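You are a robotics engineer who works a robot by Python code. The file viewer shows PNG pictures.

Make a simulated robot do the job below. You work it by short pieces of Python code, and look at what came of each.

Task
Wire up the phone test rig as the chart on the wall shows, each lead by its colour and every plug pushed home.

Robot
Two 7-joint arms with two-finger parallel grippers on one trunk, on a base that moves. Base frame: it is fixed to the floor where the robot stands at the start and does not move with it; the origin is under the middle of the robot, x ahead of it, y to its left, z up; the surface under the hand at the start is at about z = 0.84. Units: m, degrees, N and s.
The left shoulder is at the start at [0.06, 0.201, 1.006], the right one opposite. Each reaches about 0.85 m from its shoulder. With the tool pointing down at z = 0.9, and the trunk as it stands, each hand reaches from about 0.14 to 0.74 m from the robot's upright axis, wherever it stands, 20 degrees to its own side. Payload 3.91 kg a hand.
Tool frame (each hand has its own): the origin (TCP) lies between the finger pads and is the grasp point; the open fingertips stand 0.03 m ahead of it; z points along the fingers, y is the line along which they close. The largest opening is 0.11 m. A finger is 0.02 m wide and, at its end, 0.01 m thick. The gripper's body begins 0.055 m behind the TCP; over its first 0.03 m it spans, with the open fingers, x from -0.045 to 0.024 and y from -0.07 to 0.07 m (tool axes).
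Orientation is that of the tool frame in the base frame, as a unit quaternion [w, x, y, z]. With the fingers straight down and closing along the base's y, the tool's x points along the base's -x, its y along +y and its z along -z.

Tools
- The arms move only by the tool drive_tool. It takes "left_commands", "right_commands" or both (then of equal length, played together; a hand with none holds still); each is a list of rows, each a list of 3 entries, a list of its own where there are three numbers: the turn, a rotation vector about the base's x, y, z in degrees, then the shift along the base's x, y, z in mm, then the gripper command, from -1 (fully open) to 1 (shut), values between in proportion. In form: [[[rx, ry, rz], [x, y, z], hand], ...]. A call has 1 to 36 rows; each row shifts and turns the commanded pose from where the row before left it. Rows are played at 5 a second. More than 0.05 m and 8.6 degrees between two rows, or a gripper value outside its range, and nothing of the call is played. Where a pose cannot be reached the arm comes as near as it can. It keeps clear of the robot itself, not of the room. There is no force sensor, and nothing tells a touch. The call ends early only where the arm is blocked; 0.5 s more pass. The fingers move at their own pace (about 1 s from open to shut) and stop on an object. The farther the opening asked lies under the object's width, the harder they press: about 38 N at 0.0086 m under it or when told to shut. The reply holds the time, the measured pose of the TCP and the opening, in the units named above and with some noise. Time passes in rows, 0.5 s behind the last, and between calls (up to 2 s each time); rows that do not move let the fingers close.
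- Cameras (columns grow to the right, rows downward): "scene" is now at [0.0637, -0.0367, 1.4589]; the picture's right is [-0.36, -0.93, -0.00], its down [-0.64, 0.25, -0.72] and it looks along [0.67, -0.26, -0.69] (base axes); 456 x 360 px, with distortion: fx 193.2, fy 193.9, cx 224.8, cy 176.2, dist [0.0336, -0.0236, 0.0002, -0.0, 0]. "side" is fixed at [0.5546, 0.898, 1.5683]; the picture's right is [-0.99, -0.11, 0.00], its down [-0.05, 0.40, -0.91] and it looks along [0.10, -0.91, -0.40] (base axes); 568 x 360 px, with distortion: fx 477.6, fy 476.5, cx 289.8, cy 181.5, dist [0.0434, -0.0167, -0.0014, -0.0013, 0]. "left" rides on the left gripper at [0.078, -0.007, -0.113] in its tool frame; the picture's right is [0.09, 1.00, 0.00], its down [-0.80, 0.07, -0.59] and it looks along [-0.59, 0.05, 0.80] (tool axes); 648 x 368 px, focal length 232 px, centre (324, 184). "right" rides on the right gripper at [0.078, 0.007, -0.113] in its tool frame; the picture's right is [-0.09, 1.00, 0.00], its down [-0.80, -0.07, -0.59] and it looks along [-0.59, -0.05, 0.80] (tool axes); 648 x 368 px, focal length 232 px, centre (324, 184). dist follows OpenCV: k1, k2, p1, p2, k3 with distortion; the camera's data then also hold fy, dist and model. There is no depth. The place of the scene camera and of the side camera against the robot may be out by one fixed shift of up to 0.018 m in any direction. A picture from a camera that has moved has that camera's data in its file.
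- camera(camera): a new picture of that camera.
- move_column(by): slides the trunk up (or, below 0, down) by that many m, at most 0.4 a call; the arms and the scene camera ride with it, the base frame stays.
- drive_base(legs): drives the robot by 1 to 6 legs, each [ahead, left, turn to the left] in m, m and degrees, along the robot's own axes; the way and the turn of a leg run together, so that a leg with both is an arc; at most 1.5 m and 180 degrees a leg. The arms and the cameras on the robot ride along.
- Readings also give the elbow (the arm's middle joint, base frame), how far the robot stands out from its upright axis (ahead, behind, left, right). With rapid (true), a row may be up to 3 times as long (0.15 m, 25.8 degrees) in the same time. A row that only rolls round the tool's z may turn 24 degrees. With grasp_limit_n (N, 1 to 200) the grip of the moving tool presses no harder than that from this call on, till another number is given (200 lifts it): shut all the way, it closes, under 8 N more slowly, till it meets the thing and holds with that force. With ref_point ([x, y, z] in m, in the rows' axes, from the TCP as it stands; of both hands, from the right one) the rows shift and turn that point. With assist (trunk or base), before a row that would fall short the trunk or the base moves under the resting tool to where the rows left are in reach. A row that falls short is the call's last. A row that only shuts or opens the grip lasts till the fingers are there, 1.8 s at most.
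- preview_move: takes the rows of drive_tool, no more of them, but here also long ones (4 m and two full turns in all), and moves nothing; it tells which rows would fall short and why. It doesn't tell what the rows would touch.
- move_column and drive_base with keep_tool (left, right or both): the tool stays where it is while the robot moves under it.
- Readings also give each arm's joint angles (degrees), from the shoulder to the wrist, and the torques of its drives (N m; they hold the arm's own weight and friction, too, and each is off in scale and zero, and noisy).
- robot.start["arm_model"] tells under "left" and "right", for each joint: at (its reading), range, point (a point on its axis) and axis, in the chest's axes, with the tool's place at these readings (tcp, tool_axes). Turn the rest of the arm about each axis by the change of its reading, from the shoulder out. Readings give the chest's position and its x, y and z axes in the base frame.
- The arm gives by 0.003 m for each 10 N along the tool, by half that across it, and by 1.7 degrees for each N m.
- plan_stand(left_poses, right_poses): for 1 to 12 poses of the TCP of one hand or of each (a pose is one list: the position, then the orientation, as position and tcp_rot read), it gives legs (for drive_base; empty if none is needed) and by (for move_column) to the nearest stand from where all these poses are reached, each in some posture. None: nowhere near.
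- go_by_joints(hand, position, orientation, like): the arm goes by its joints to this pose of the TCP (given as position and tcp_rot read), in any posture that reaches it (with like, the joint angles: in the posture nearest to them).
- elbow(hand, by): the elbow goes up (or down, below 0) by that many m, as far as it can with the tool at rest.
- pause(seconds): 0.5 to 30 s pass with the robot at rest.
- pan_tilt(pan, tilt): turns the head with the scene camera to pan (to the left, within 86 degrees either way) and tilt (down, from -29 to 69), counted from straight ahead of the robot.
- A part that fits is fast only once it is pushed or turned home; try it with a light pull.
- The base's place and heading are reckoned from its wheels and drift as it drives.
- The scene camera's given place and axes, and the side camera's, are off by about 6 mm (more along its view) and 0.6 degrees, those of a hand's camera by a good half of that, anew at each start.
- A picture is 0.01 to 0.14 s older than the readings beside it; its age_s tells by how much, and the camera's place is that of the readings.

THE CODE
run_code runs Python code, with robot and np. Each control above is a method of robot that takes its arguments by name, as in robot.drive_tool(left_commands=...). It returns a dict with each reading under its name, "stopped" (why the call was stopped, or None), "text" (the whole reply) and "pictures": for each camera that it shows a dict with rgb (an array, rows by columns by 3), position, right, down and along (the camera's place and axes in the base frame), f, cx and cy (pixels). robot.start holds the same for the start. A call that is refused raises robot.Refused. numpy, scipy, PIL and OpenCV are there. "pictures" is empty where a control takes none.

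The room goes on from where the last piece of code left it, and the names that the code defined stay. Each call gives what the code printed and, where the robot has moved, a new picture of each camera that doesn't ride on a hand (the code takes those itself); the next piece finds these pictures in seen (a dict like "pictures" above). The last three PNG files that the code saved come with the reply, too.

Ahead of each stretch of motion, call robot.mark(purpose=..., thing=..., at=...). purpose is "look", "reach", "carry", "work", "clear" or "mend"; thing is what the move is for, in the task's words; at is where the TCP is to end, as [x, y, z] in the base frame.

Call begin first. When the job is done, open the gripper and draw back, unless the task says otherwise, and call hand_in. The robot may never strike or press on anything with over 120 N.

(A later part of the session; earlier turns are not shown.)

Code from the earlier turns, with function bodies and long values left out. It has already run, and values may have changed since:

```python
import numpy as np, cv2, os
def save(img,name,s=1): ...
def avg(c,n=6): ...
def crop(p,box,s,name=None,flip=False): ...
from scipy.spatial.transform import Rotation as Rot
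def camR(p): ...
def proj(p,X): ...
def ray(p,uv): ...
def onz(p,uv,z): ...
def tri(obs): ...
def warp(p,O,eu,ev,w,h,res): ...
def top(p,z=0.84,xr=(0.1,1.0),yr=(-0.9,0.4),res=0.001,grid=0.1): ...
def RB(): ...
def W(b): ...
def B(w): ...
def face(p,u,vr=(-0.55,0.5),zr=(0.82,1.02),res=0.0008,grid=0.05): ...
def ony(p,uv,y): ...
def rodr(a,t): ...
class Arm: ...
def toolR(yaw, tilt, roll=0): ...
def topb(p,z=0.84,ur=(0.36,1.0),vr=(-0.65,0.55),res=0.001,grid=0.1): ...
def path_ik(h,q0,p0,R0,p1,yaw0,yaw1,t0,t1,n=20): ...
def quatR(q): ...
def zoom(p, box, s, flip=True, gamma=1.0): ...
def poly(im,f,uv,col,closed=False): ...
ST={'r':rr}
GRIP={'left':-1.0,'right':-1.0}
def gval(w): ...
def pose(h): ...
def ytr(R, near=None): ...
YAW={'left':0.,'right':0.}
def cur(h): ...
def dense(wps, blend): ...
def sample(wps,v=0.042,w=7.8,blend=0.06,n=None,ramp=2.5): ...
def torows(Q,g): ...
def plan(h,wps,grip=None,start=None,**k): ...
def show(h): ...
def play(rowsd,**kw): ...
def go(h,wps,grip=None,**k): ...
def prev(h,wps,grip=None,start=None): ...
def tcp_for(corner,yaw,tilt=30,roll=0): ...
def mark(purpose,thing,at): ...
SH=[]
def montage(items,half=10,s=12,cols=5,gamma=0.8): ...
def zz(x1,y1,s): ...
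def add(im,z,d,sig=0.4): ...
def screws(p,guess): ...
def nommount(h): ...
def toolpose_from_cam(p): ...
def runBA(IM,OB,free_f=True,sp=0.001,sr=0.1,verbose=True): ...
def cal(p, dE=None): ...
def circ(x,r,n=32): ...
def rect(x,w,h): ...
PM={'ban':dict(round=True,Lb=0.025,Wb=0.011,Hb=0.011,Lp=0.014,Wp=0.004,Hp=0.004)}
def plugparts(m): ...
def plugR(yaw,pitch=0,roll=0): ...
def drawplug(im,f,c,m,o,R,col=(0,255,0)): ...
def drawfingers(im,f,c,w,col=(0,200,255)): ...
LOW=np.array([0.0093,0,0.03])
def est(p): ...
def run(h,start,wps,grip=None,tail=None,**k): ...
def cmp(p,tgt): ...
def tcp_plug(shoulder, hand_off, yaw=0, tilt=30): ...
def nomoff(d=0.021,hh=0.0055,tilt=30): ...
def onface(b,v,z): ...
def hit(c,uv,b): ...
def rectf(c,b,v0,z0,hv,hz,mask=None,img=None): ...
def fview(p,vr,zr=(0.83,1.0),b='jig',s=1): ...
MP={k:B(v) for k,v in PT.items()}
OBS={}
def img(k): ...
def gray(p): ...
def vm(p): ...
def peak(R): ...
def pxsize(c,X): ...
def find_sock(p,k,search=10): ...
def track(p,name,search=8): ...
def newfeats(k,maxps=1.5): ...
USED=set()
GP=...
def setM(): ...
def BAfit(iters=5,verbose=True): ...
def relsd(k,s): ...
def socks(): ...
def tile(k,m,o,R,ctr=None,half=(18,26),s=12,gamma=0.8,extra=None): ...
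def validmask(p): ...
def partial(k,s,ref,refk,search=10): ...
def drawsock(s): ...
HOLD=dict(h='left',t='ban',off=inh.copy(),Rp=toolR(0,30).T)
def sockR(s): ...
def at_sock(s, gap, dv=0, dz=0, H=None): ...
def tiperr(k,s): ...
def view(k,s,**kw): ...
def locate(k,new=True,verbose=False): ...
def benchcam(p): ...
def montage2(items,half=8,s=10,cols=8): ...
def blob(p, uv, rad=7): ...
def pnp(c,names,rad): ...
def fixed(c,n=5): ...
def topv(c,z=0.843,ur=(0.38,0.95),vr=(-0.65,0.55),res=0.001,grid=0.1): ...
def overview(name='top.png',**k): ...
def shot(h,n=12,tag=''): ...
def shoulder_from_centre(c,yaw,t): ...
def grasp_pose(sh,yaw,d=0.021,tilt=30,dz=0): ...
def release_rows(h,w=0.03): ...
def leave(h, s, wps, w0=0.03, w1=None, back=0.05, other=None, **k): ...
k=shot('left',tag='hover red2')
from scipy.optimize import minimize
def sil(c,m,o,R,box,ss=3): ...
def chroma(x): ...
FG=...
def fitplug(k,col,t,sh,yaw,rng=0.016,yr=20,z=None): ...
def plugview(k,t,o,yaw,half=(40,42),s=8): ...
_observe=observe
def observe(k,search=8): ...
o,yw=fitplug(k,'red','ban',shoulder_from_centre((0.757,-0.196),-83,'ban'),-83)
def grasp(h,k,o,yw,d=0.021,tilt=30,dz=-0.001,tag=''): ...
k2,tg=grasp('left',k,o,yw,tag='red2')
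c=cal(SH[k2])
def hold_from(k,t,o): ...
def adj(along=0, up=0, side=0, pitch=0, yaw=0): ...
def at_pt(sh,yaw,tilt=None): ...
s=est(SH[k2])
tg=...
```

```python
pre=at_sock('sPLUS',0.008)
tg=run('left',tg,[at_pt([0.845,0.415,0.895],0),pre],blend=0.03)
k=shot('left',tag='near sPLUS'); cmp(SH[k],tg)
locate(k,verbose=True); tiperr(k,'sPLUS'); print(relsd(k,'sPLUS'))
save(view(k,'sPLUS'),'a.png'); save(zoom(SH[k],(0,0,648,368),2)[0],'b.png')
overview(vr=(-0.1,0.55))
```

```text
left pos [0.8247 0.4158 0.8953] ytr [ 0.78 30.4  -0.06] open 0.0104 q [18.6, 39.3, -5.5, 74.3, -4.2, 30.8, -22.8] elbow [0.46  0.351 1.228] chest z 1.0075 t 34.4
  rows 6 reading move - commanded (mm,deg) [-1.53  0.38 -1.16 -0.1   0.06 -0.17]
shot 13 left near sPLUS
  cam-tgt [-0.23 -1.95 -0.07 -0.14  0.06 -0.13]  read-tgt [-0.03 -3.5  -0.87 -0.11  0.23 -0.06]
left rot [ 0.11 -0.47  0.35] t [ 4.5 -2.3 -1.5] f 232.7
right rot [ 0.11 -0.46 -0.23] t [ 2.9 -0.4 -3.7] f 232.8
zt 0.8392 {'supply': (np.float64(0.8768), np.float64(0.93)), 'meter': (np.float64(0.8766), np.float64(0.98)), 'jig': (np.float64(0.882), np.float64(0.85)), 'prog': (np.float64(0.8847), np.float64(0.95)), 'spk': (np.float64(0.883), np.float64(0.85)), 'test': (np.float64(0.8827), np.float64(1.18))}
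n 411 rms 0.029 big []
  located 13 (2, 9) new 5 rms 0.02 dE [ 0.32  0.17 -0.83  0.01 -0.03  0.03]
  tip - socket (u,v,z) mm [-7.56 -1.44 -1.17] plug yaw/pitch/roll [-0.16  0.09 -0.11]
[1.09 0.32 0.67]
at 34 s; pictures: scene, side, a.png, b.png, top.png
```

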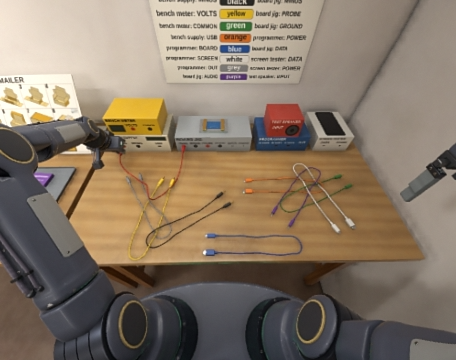

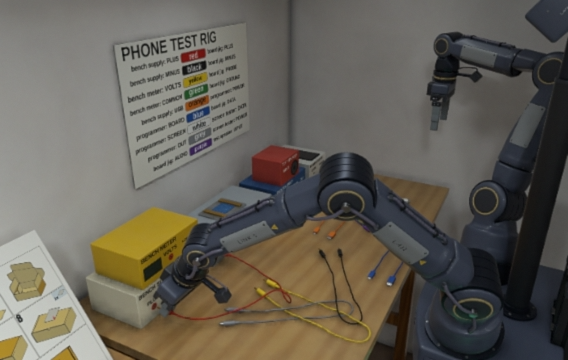

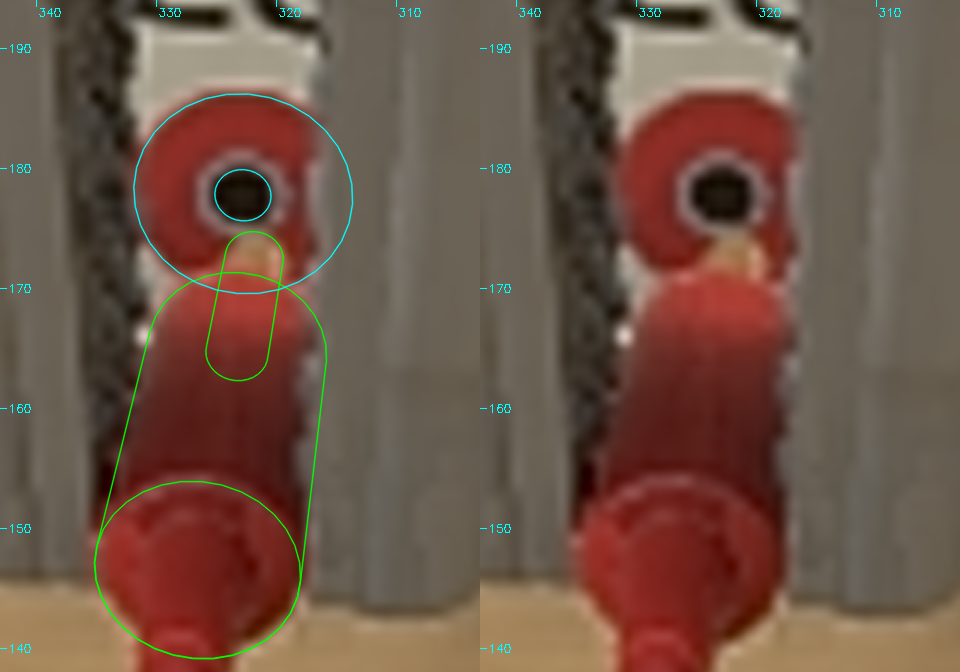

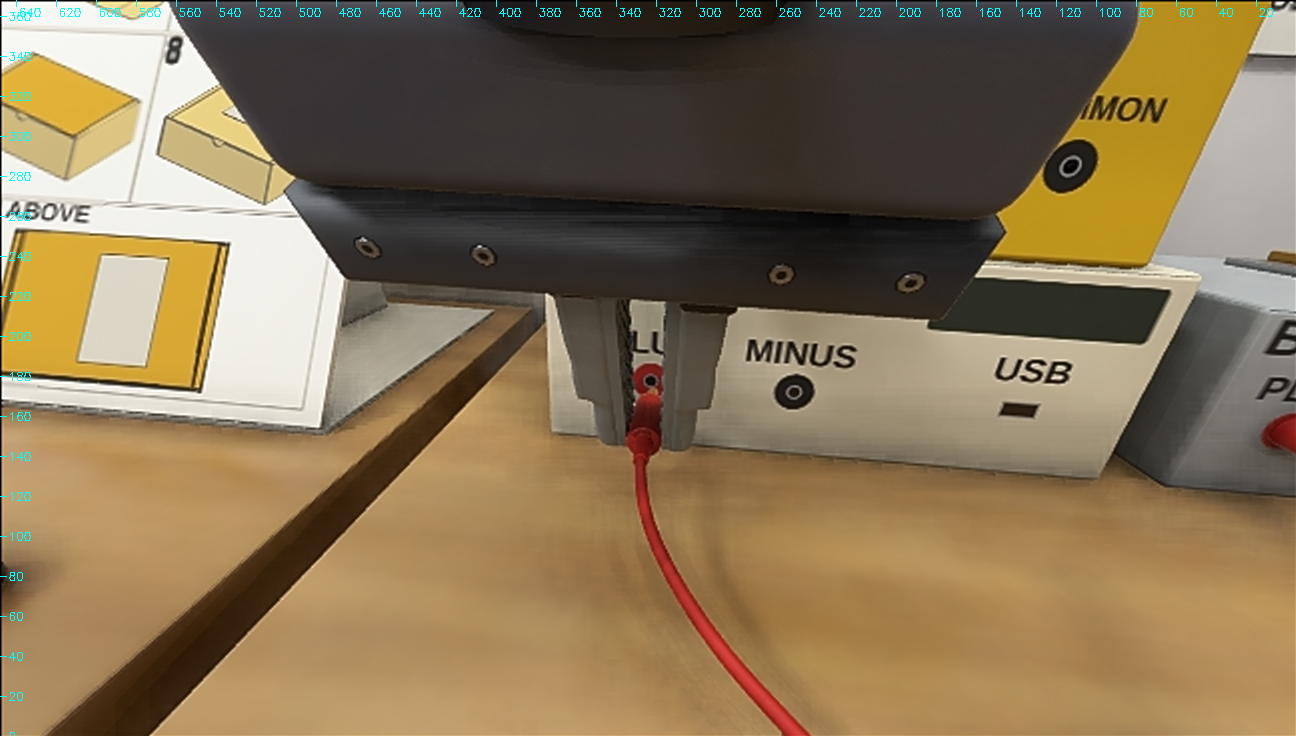

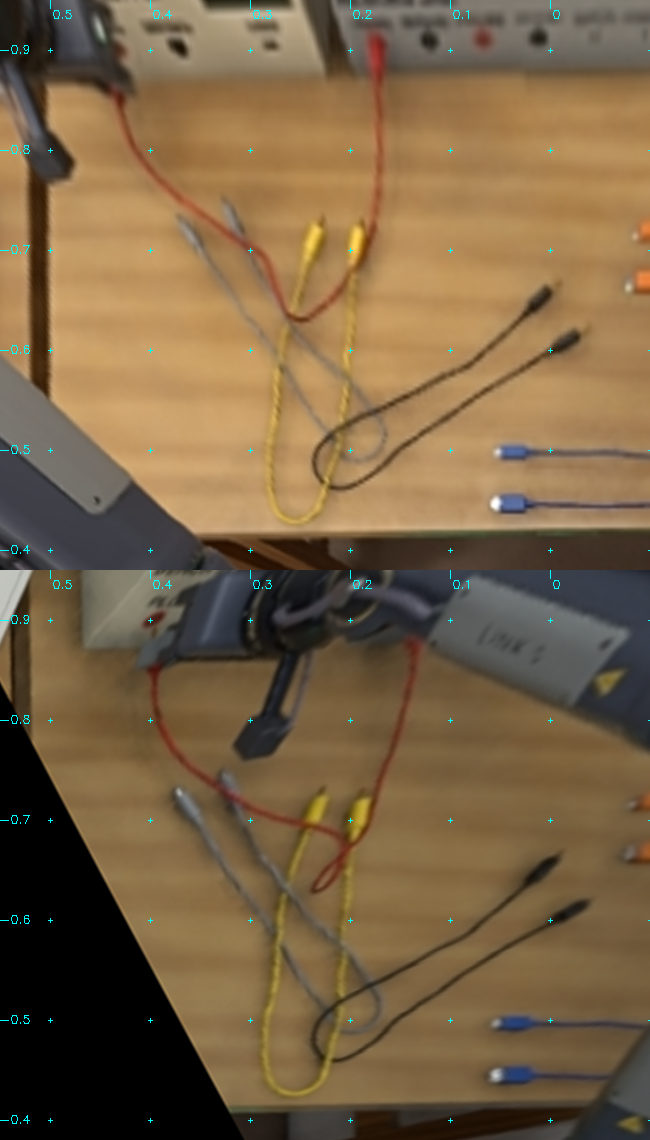

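```python
K=np.array([1000,1000,1000,1,1,1]); CMD={}
def enter(k,s,depth=0.004,g0=0.003):
    h=HOLD['h']; t0=np.array(ST['r'][h+'_joint torques'])
    a=at_sock(s,g0); b=at_sock(s,-depth); st=est(SH[k]); mark('work',HOLD.get('name','lead'),at_sock(s,-PM[HOLD['t']]['Lp']))
    Q=np.vstack([sample([st,a],v=0.006,ramp=1),sample([a,b],v=0.004,ramp=1)[1:]])
    play({h:torows(Q,1.0)}); CMD[h]=b; HOLD['t0']=t0
    k2=shot(h,tag='enter '+s); locate(k2,new=False); print('  lag',np.round((est(SH[k2])-b)*K,2),'dtorque',np.round(np.array(ST['r'][h+'_joint torques'])-t0,2))
    return k2,tiperr(k2,s)
def push(s,over=0.0045,v=0.006):
    h=HOLD['h']; b=CMD[h].copy(); n=sockR(s)[:,0]; b[:3]+=n*(n@(at_sock(s,-PM[HOLD['t']]['Lp']-over)[:3]-b[:3]))
    play({h:torows(sample([CMD[h],b],v=v,ramp=1),1.0)}); CMD[h]=b
    k2=shot(h,tag='home '+s); locate(k2,new=False); print('  lag',np.round((est(SH[k2])-b)*K,2),'dtorque',np.round(np.array(ST['r'][h+'_joint torques'])-HOLD['t0'],2))
    return k2,tiperr(k2,s)
HOLD['name']='red lead'
k1,e=enter(k,'sPLUS'); ims=[view(k1,'sPLUS')[:,480:]]
if e[0]>0.0025:
    k2,e=push('sPLUS'); ims.append(view(k2,'sPLUS'))
save(np.hstack(ims),'a.png'); overview(vr=(-0.1,0.55),ur=(0.55,0.95),res=0.0007)
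```

```text
shot 14 left enter sPLUS
  located 14 (2, 14) new 0 rms 0.01 dE [ 0.43  0.02 -0.39 -0.   -0.01  0.03]
  lag [-1.08  0.18  0.04  0.12 -0.05 -0.25] dtorque [ 0.02  0.41 -0.5  -1.4  -0.12 -0.4   0.05]
  tip - socket (u,v,z) mm [ 3.01  0.17 -0.07] plug yaw/pitch/roll [ 0.12 -0.05 -0.25]
shot 15 left home sPLUS
  located 15 (3, 15) new 0 rms 0.01 dE [ 0.35  1.82 -0.2  -0.03  0.05  0.08]
  lag [-4.41 -0.52  0.32 -0.04 -0.55  0.08] dtorque [-1.14  0.48  0.5  -2.88  0.08 -1.55  0.08]
  tip - socket (u,v,z) mm [14.16  0.18 -0.38] plug yaw/pitch/roll [-0.03 -0.55  0.08]
at 37 s; pictures: scene, side, a.png, top.png
```

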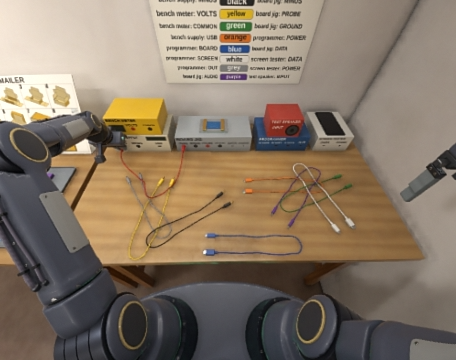

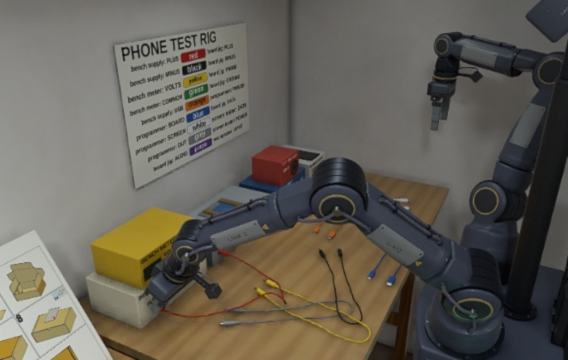

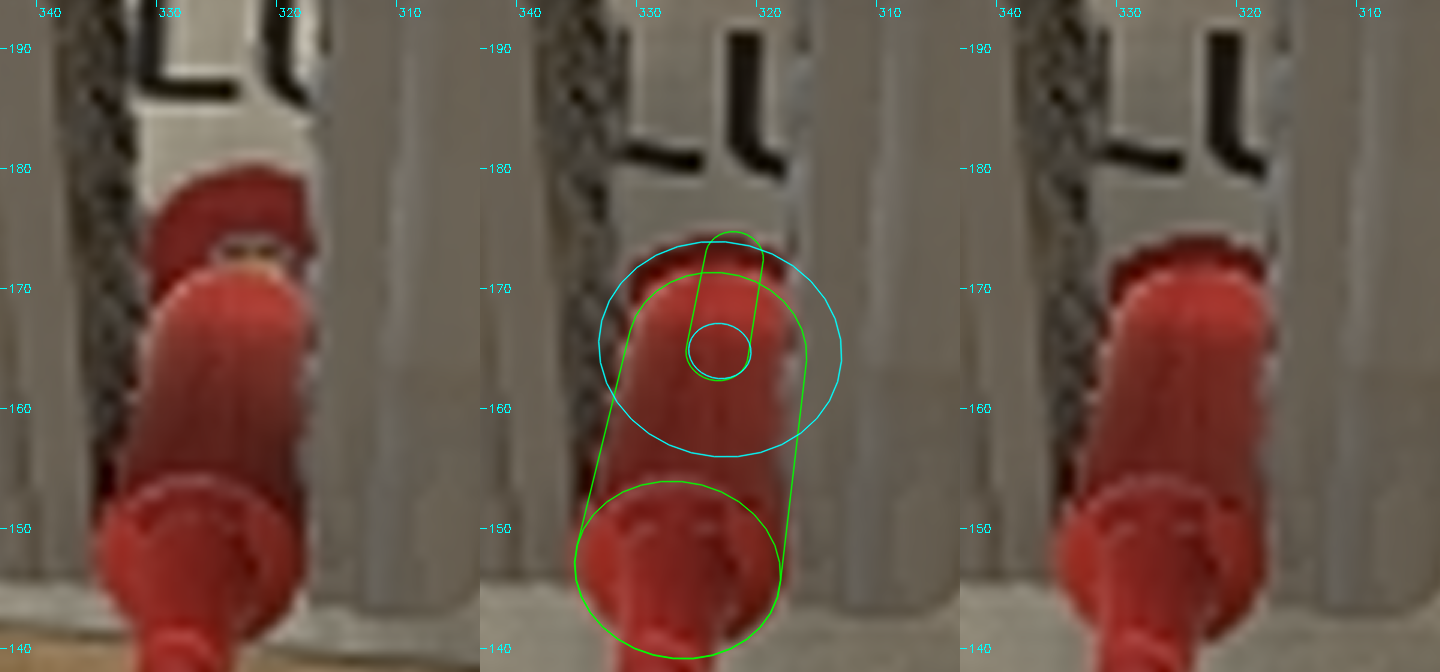

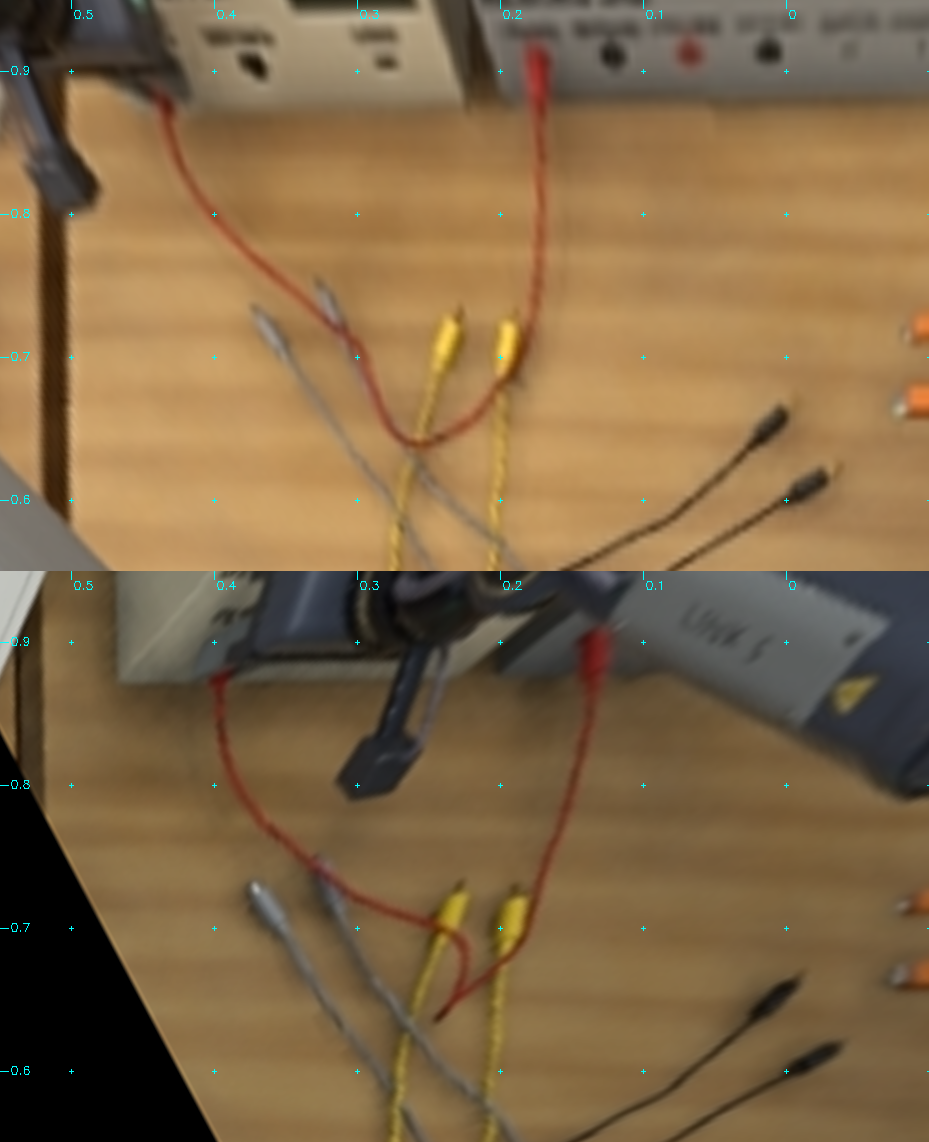

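```python
USED.add('sPLUS')
kw=dict(z=GP['zt']+0.002,ur=(0.48,0.84),vr=(-0.54,-0.06),res=0.0004,grid=0.02)
save(topv(cal(SH[0]),**kw),'a.png')
kw=dict(z=GP['zt']+0.002,ur=(0.52,0.66),vr=(-0.32,-0.15),res=0.0003,grid=0.02)
save(np.hstack([topv(cal(SH[11]),**kw),topv(cal(SH[0]),**kw)]),'b.png')
```

```text
at 37 s; pictures: a.png, b.png
```

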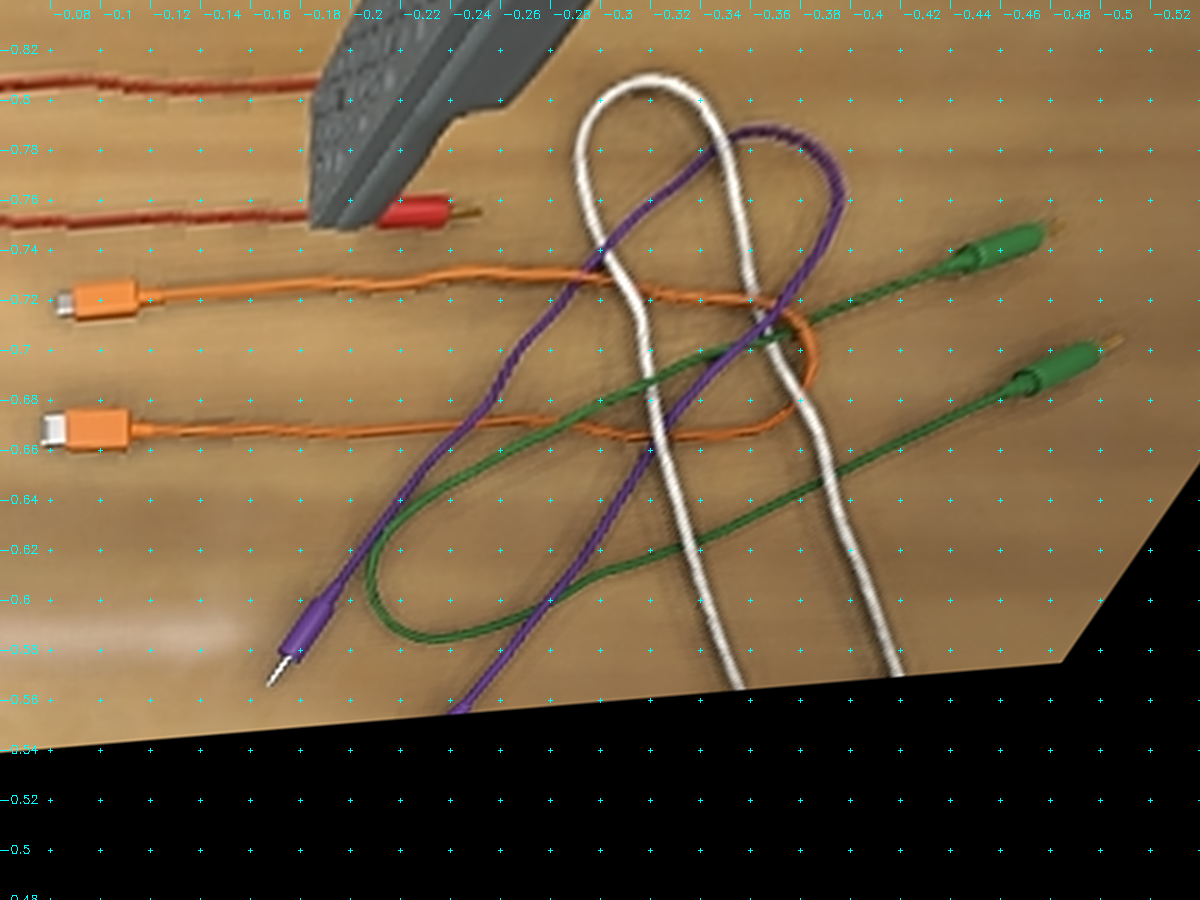

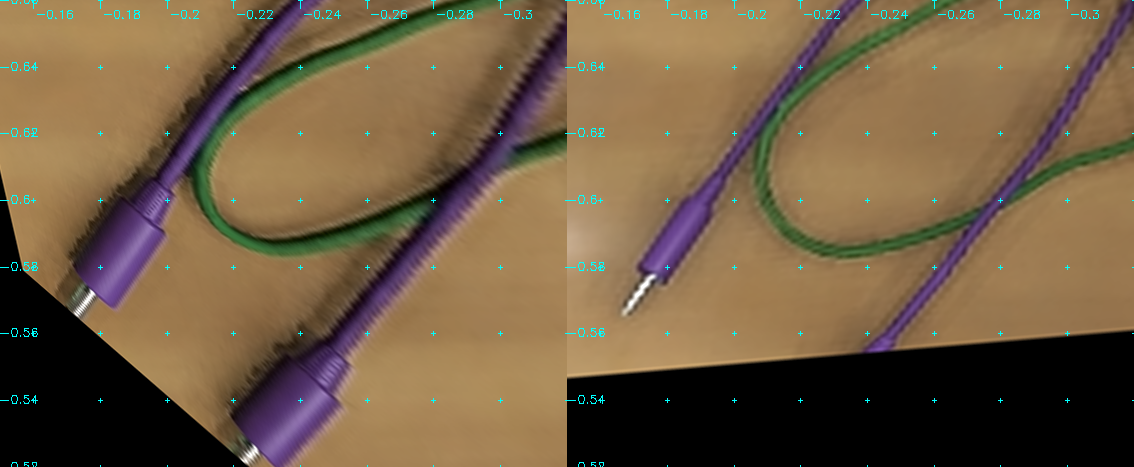

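```python
def tipose(tip,yaw,lean=0,leandir=0):
    # fingertips' middle at tip; fingers lean 'lean' degrees from vertical towards heading leandir
    ax=np.array([np.sin(np.radians(leandir)),-np.cos(np.radians(leandir)),0])
    R=Rot.from_rotvec(ax*np.radians(lean)).as_matrix()@toolR(yaw,0); return np.r_[np.asarray(tip)-R[:,2]*0.03,ytr(R,yaw)]
zt=GP['zt']
g=tipose([0.587,-0.222,zt],61)
s=est(SH[-1]); out=s.copy(); out[:3]-=toolR(*s[3:])[:,2]*0.06
wp=[out,np.r_[0.68,0.15,1.0,25,12,0],g+[0,0,0.05,0,0,0],g,tipose([0.56,-0.10,zt+0.12],61),tipose([0.55,0.0,zt+0.27],65,15,0),tipose([0.56,0.12,zt+0.39],75,30,0),tipose([0.58,0.42,zt+0.39],120,30,20),tipose([0.71,0.435,zt+0.34],130,30,15),tipose([0.62,0.435,zt+0.2],130,15,15),tipose([0.46,0.435,zt+0.005],130)]
print(np.round(wp,3))
prev('left',wp)
```

```text
[[ 8.17000e-01  4.18000e-01  9.49000e-01  8.91000e-01  2.96160e+01
   8.10000e-02]
 [ 6.80000e-01  1.50000e-01  1.00000e+00  2.50000e+01  1.20000e+01
   0.00000e+00]
 [ 5.87000e-01 -2.22000e-01  9.19000e-01  6.10000e+01  0.00000e+00
   0.00000e+00]
 [ 5.87000e-01 -2.22000e-01  8.69000e-01  6.10000e+01  0.00000e+00
   0.00000e+00]
 [ 5.60000e-01 -1.00000e-01  9.89000e-01  6.10000e+01  0.00000e+00
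   0.00000e+00]
 [ 5.42000e-01  0.00000e+00  1.13800e+00  6.42310e+01  6.46100e+00
  -1.35660e+01]
 [ 5.45000e-01  1.20000e-01  1.25500e+00  7.28080e+01  8.49900e+00
  -2.88790e+01]
 [ 5.66000e-01  4.15000e-01  1.25500e+00  1.21508e+02 -5.72500e+00
  -2.94990e+01]
 [ 6.96000e-01  4.31000e-01  1.20500e+00  1.33300e+02 -1.37120e+01
  -2.69460e+01]
 [ 6.12000e-01  4.33000e-01  1.06800e+00  1.30769e+02 -6.46100e+00
  -1.35660e+01]
 [ 4.60000e-01  4.35000e-01  8.74000e-01  1.30000e+02  0.00000e+00
   0.00000e+00]]
every row is in reach
at 37 s; pictures: scene, side
```

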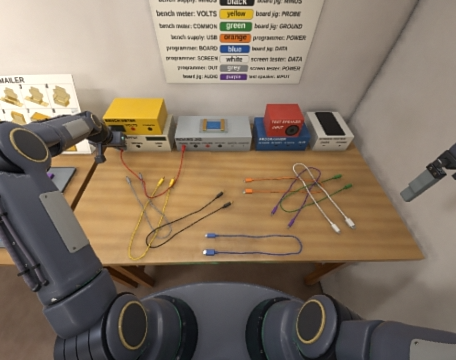

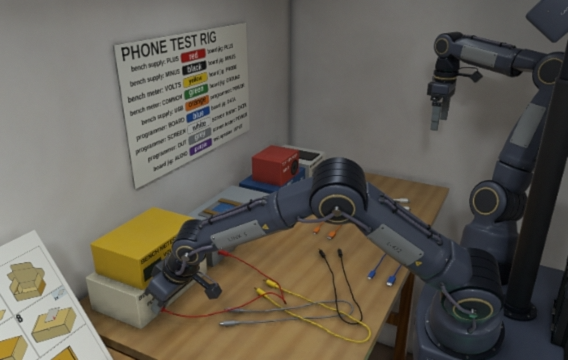

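```python
np.set_printoptions(suppress=True,linewidth=160)
def leave(h,s,wps,w0=0.028,w1=None,back=0.05,other=None,ease=0.0,sock=None,**k):
    # ease off the push (ends in a light pull), open, back out along the fingers, flow on to wps
    pre=[]
    if ease:
        s2=s.copy(); s2[:3]-=plugR(s[3])[:,0]*ease; pre=torows(np.array([s,s2]),1.0)+[[[0,0,0],[0,0,0],1.0]]; s=s2
    out=s.copy(); out[:3]-=toolR(*s[3:])[:,2]*back
    Q,rows=plan(h,[out]+wps,gval(w0),start=s,**k)
    if w1 is not None:
        for r_ in rows[4:]: r_[2]=gval(w1)
    d={h:pre+release_rows(h,w0)+rows}
    if other: d.update(other)
    play(d); YAW[h]=Q[-1,3]; show(h); CMD[h]=Q[-1]; return Q[-1]
mark('reach','green lead',g)
tg=leave('left',CMD['left'],[np.r_[0.68,0.15,1.0,25,12,0],g+[0,0.01,0.08,0,0,0],g+[0,0,0.03,0,0,0]],w1=0.018,ease=0.006)
k=shot('left',tag='hover green loop'); cmp(SH[k],tg); c=cal(SH[k])
im,f=zoom(c,(230,40,420,200),5,gamma=0.8); save(im,'a.png')
save(topv(c,z=zt+0.002,ur=(0.52,0.66),vr=(-0.32,-0.15),res=0.0003,grid=0.02),'b.png'); print(est(SH[k]))
```

```text
left pos [ 0.5858 -0.2248  0.8972] ytr [60.97 -0.14  0.29] open 0.0186 q [-60.5, 65.7, -17.4, 65.5, 3.9, 66.0, 110.6] elbow [ 0.401 -0.007  1.227] chest z 1.0074 t 42.8
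shot 16 left hover green loop
  cam-tgt [ 0.54 -1.94 -0.74 -0.03 -0.09  0.22]  read-tgt [-1.17 -2.76 -2.05 -0.03 -0.14  0.29]
[ 0.58668392 -0.22435171  0.89785452 60.97077481 -0.10175903  0.23971509]
at 43 s; pictures: scene, side, a.png, b.png
```

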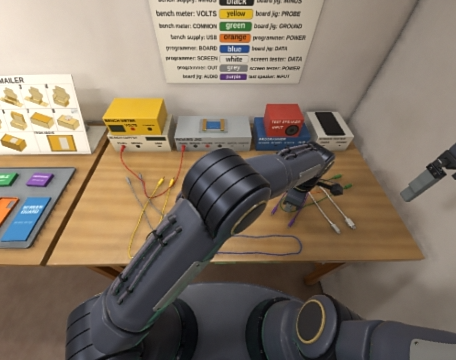

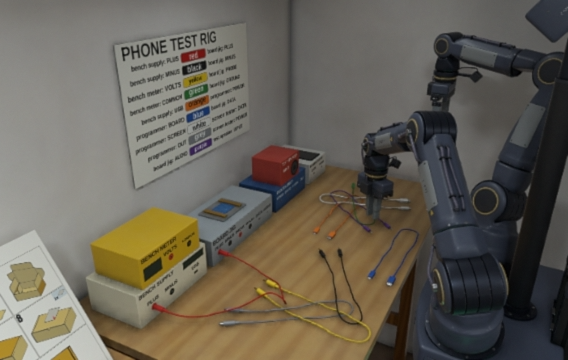

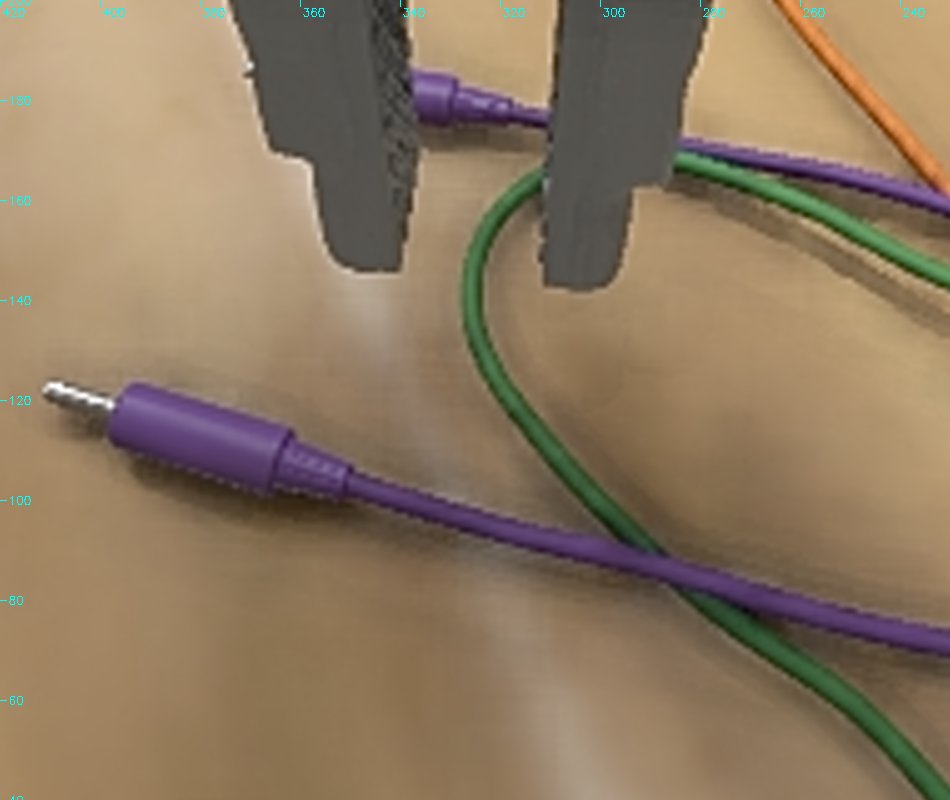

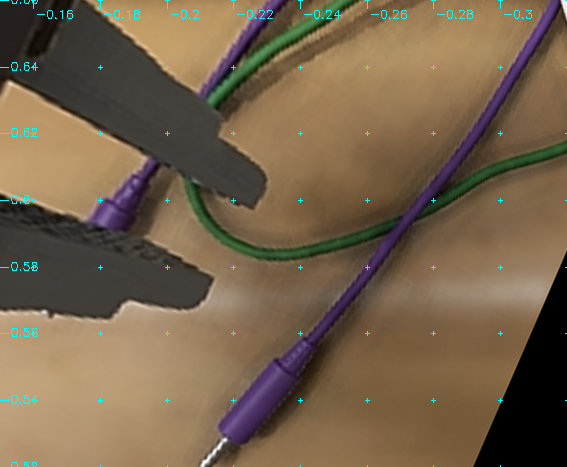

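```python
g=tipose([0.5872,-0.2195,zt+0.0005],61)
tg=run('left',est(SH[k]),[g],tail=[GRIP['left'],1.0],v=0.015,ramp=1.5)
k=shot('left',tag='pinch green'); cmp(SH[k],tg); save(zoom(SH[k],(270,100,380,190),6,gamma=0.8)[0],'a.png')
mark('work','green lead',tipose([0.55,0.0,zt+0.27],65,15,0))
tg=run('left',tg,[tipose([0.58,-0.20,zt+0.03],61),tipose([0.555,-0.12,zt+0.11],61)],v=0.03)
def look(name='b.png'):
    a=crop(avg('side'),(280,165,440,275),5); b=crop(avg('scene'),(215,140,395,264),4.44)
    h=min(a.shape[0],b.shape[0]); save(np.hstack([a[:h],b[:h]]),name)
look(); save(zoom(avg('right',4),(200,20,560,230),3)[0],'c.png')
```

```text
left pos [ 0.5868 -0.2188  0.8702] ytr [60.82  0.22 -0.08] open 0.0019 q [-60.1, 66.9, -17.5, 68.8, 3.8, 61.2, 110.1] elbow [ 0.405 -0.013  1.224] chest z 1.0074 t 44.6
  rows 6 reading move - commanded (mm,deg) [ 0.49  1.12  1.11 -0.18  0.25 -0.13]
shot 17 left pinch green
  cam-tgt [ 0.38  1.7   1.04 -0.06  0.07 -0.08]  read-tgt [-0.36  0.71  0.45 -0.18  0.22 -0.08]
left pos [ 0.556  -0.1179  0.9784] ytr [60.82  0.28 -0.22] open 0.0018 q [-63.3, 43.1, -21.1, 87.4, 0.2, 65.9, 107.3] elbow [0.359 0.089 1.306] chest z 1.0074 t 46.7
  rows 8 reading move - commanded (mm,deg) [ 1.34  1.36 -1.3  -0.    0.07 -0.15]
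at 47 s; pictures: scene, side, a.png, b.png, c.png
```

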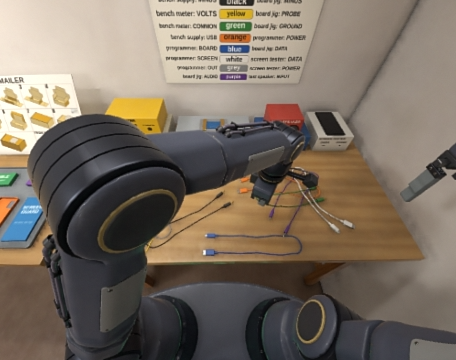

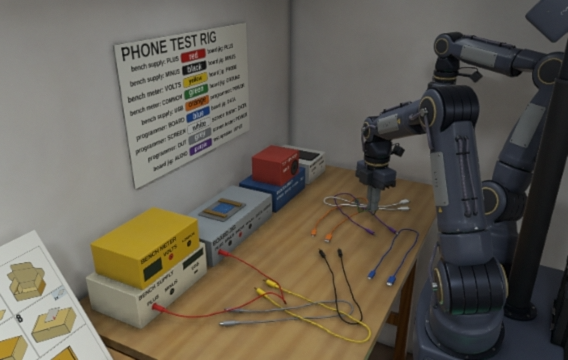

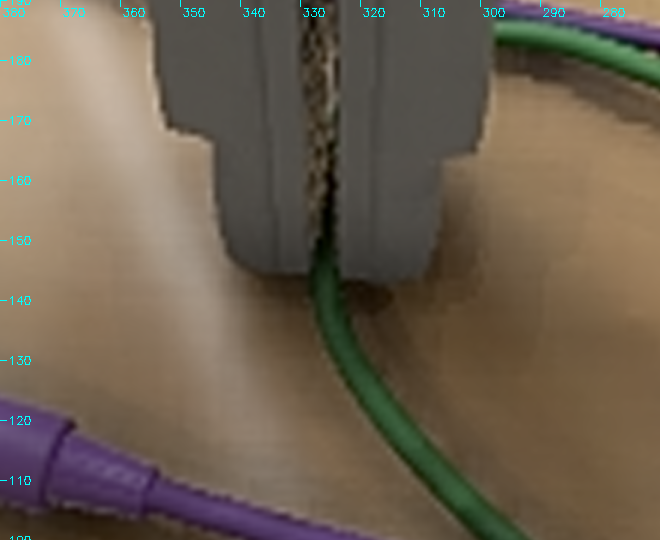

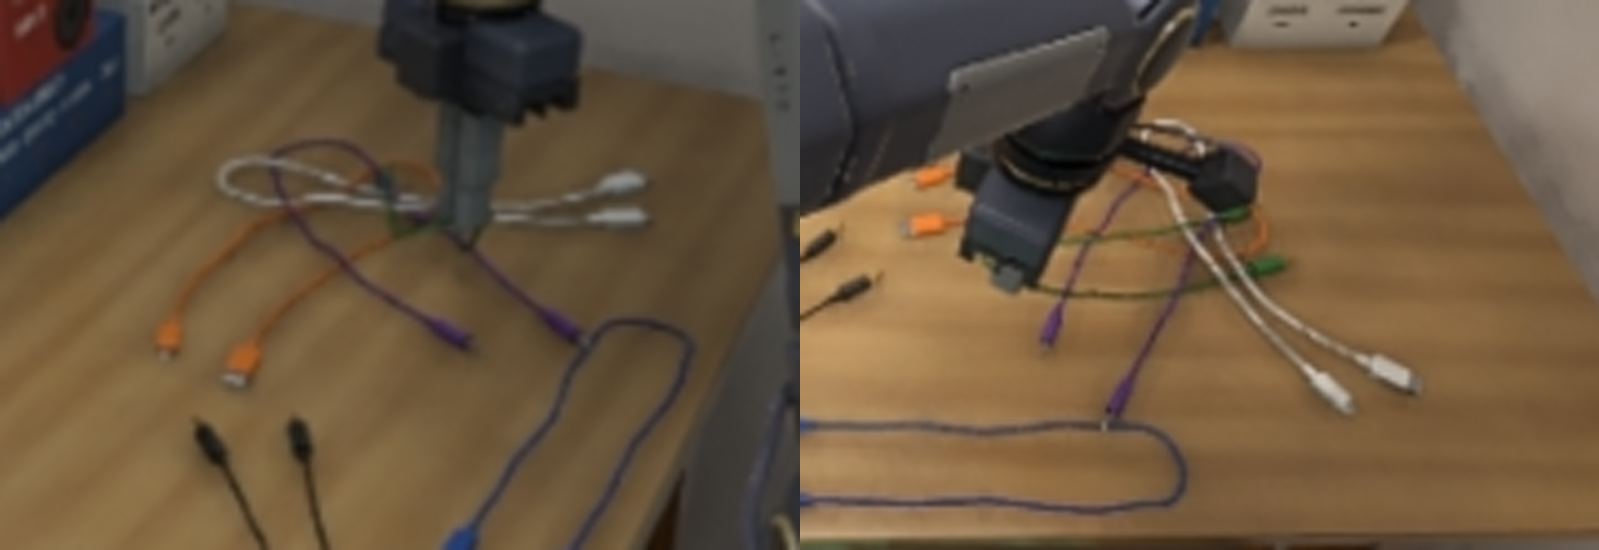

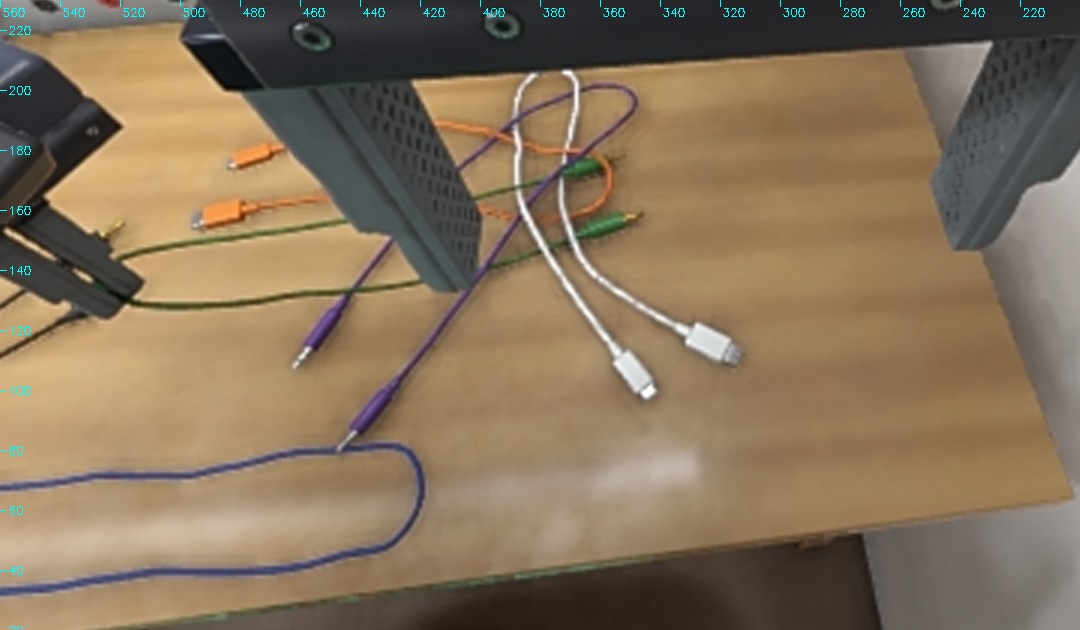

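```python
tg=run('left',tg,[tipose([0.575,-0.125,zt+0.20],62,8,-20),tipose([0.60,-0.16,zt+0.28],63,18,-25)],v=0.03)
look(); save(zoom(avg('right',4),(200,20,648,300),3)[0],'c.png')
```

```text
left pos [ 0.5935 -0.1574  1.1498] ytr [ 62.67   0.85 -17.9 ] open 0.0018 q [-69.1, 38.7, -24.2, 65.1, -5.8, 77.4, 111.8] elbow [0.329 0.101 1.326] chest z 1.0074 t 49.8
  rows 9 reading move - commanded (mm,deg) [ 0.93 -3.42  2.87 -0.05 -0.08  0.31]
at 52 s; pictures: scene, side, b.png, c.png
```

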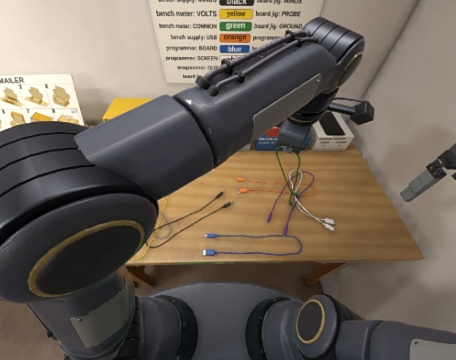

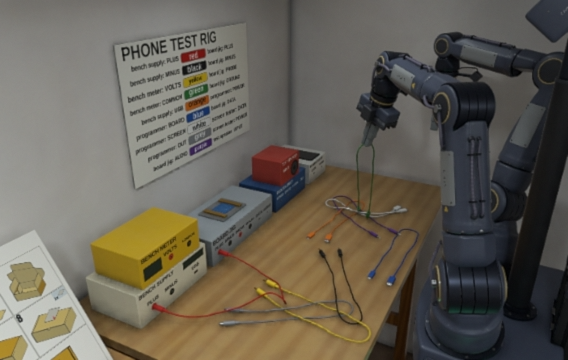

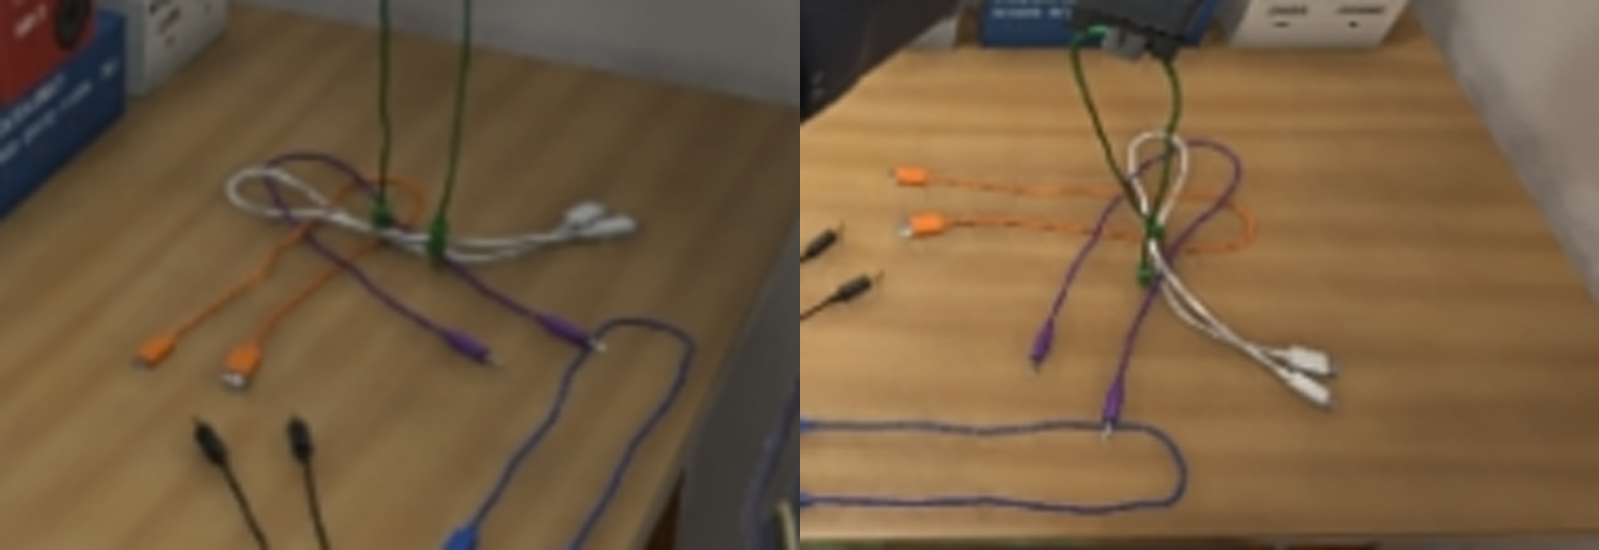

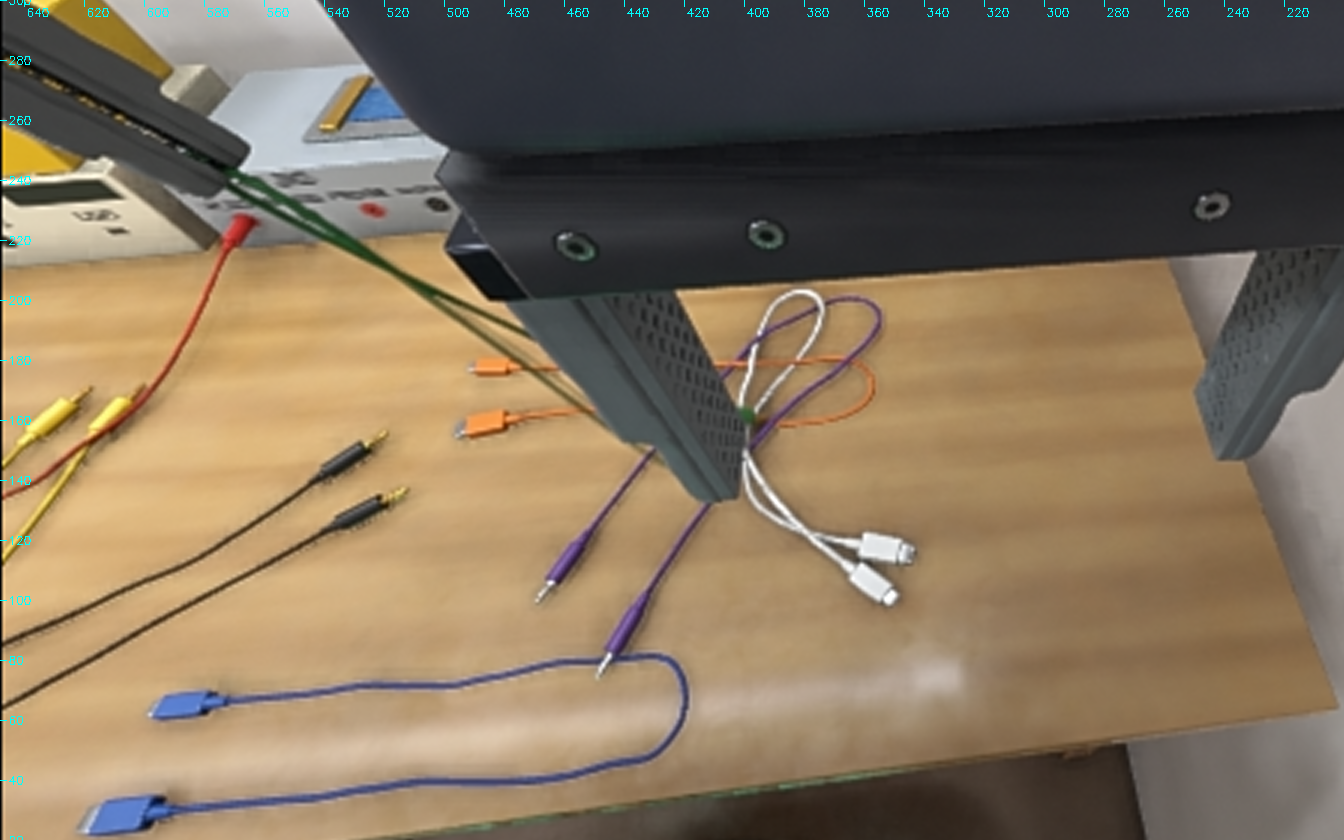

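```python
mark('carry','green lead',tipose([0.46,0.385,zt+0.005],110))
wp=[tipose([0.60,-0.14,zt+0.385],65,28,-20),tipose([0.58,0.12,zt+0.40],80,30,0),tipose([0.62,0.40,zt+0.40],105,30,20),tipose([0.73,0.44,zt+0.375],110,30,15)]
tg=run('left',tg,wp,v=0.04,blend=0.1,ramp=4)
rr=robot.pause(seconds=0.5); ST['r']=rr
crop(avg('side'),(120,60,420,360),3,'b.png')
```

```text
left pos [0.7169 0.4363 1.2403] ytr [110.6   -2.78 -29.93] open 0.0018 q [-29.2, 22.4, -69.1, 51.6, 14.2, 78.9, 77.2] elbow [0.367 0.247 1.321] chest z 1.0078 t 57.5
  rows 23 reading move - commanded (mm,deg) [-0.56  1.49 -1.95  0.06 -0.1  -0.14]
at 59 s; pictures: scene, side, b.png
```

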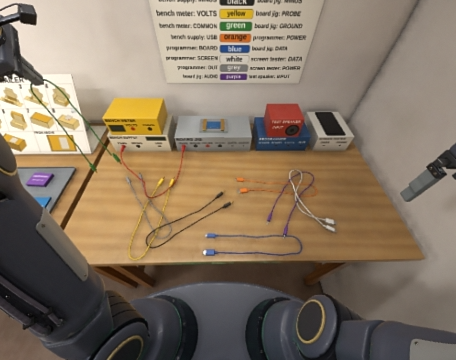

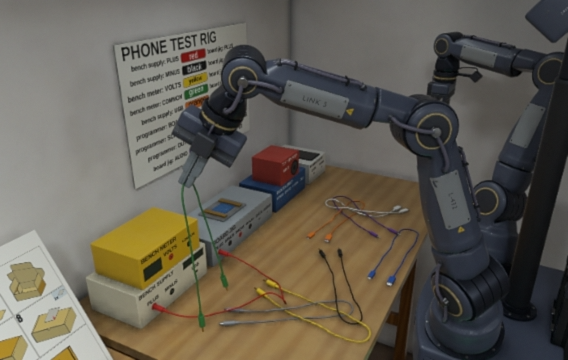

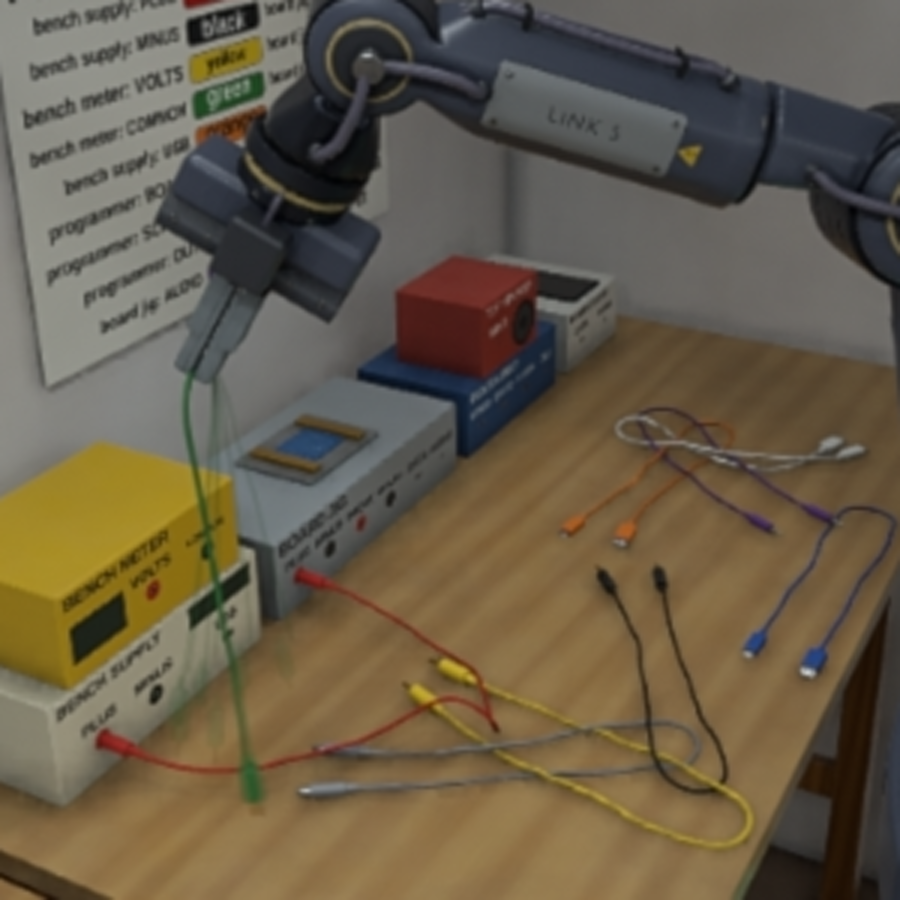

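```python
ST['r']=robot.pause(seconds=2)
a=fixed('side',1); b=fixed('scene',1); a2=fixed('side',1)
save(np.hstack([zoom(a,(150,160,260,350),4,flip=False)[0],zoom(b,(10,50,160,202),5,flip=False)[0],zoom(a2,(150,160,260,350),4,flip=False)[0]]),'b.png')
```

```text
at 63 s; pictures: scene, side, b.png
```

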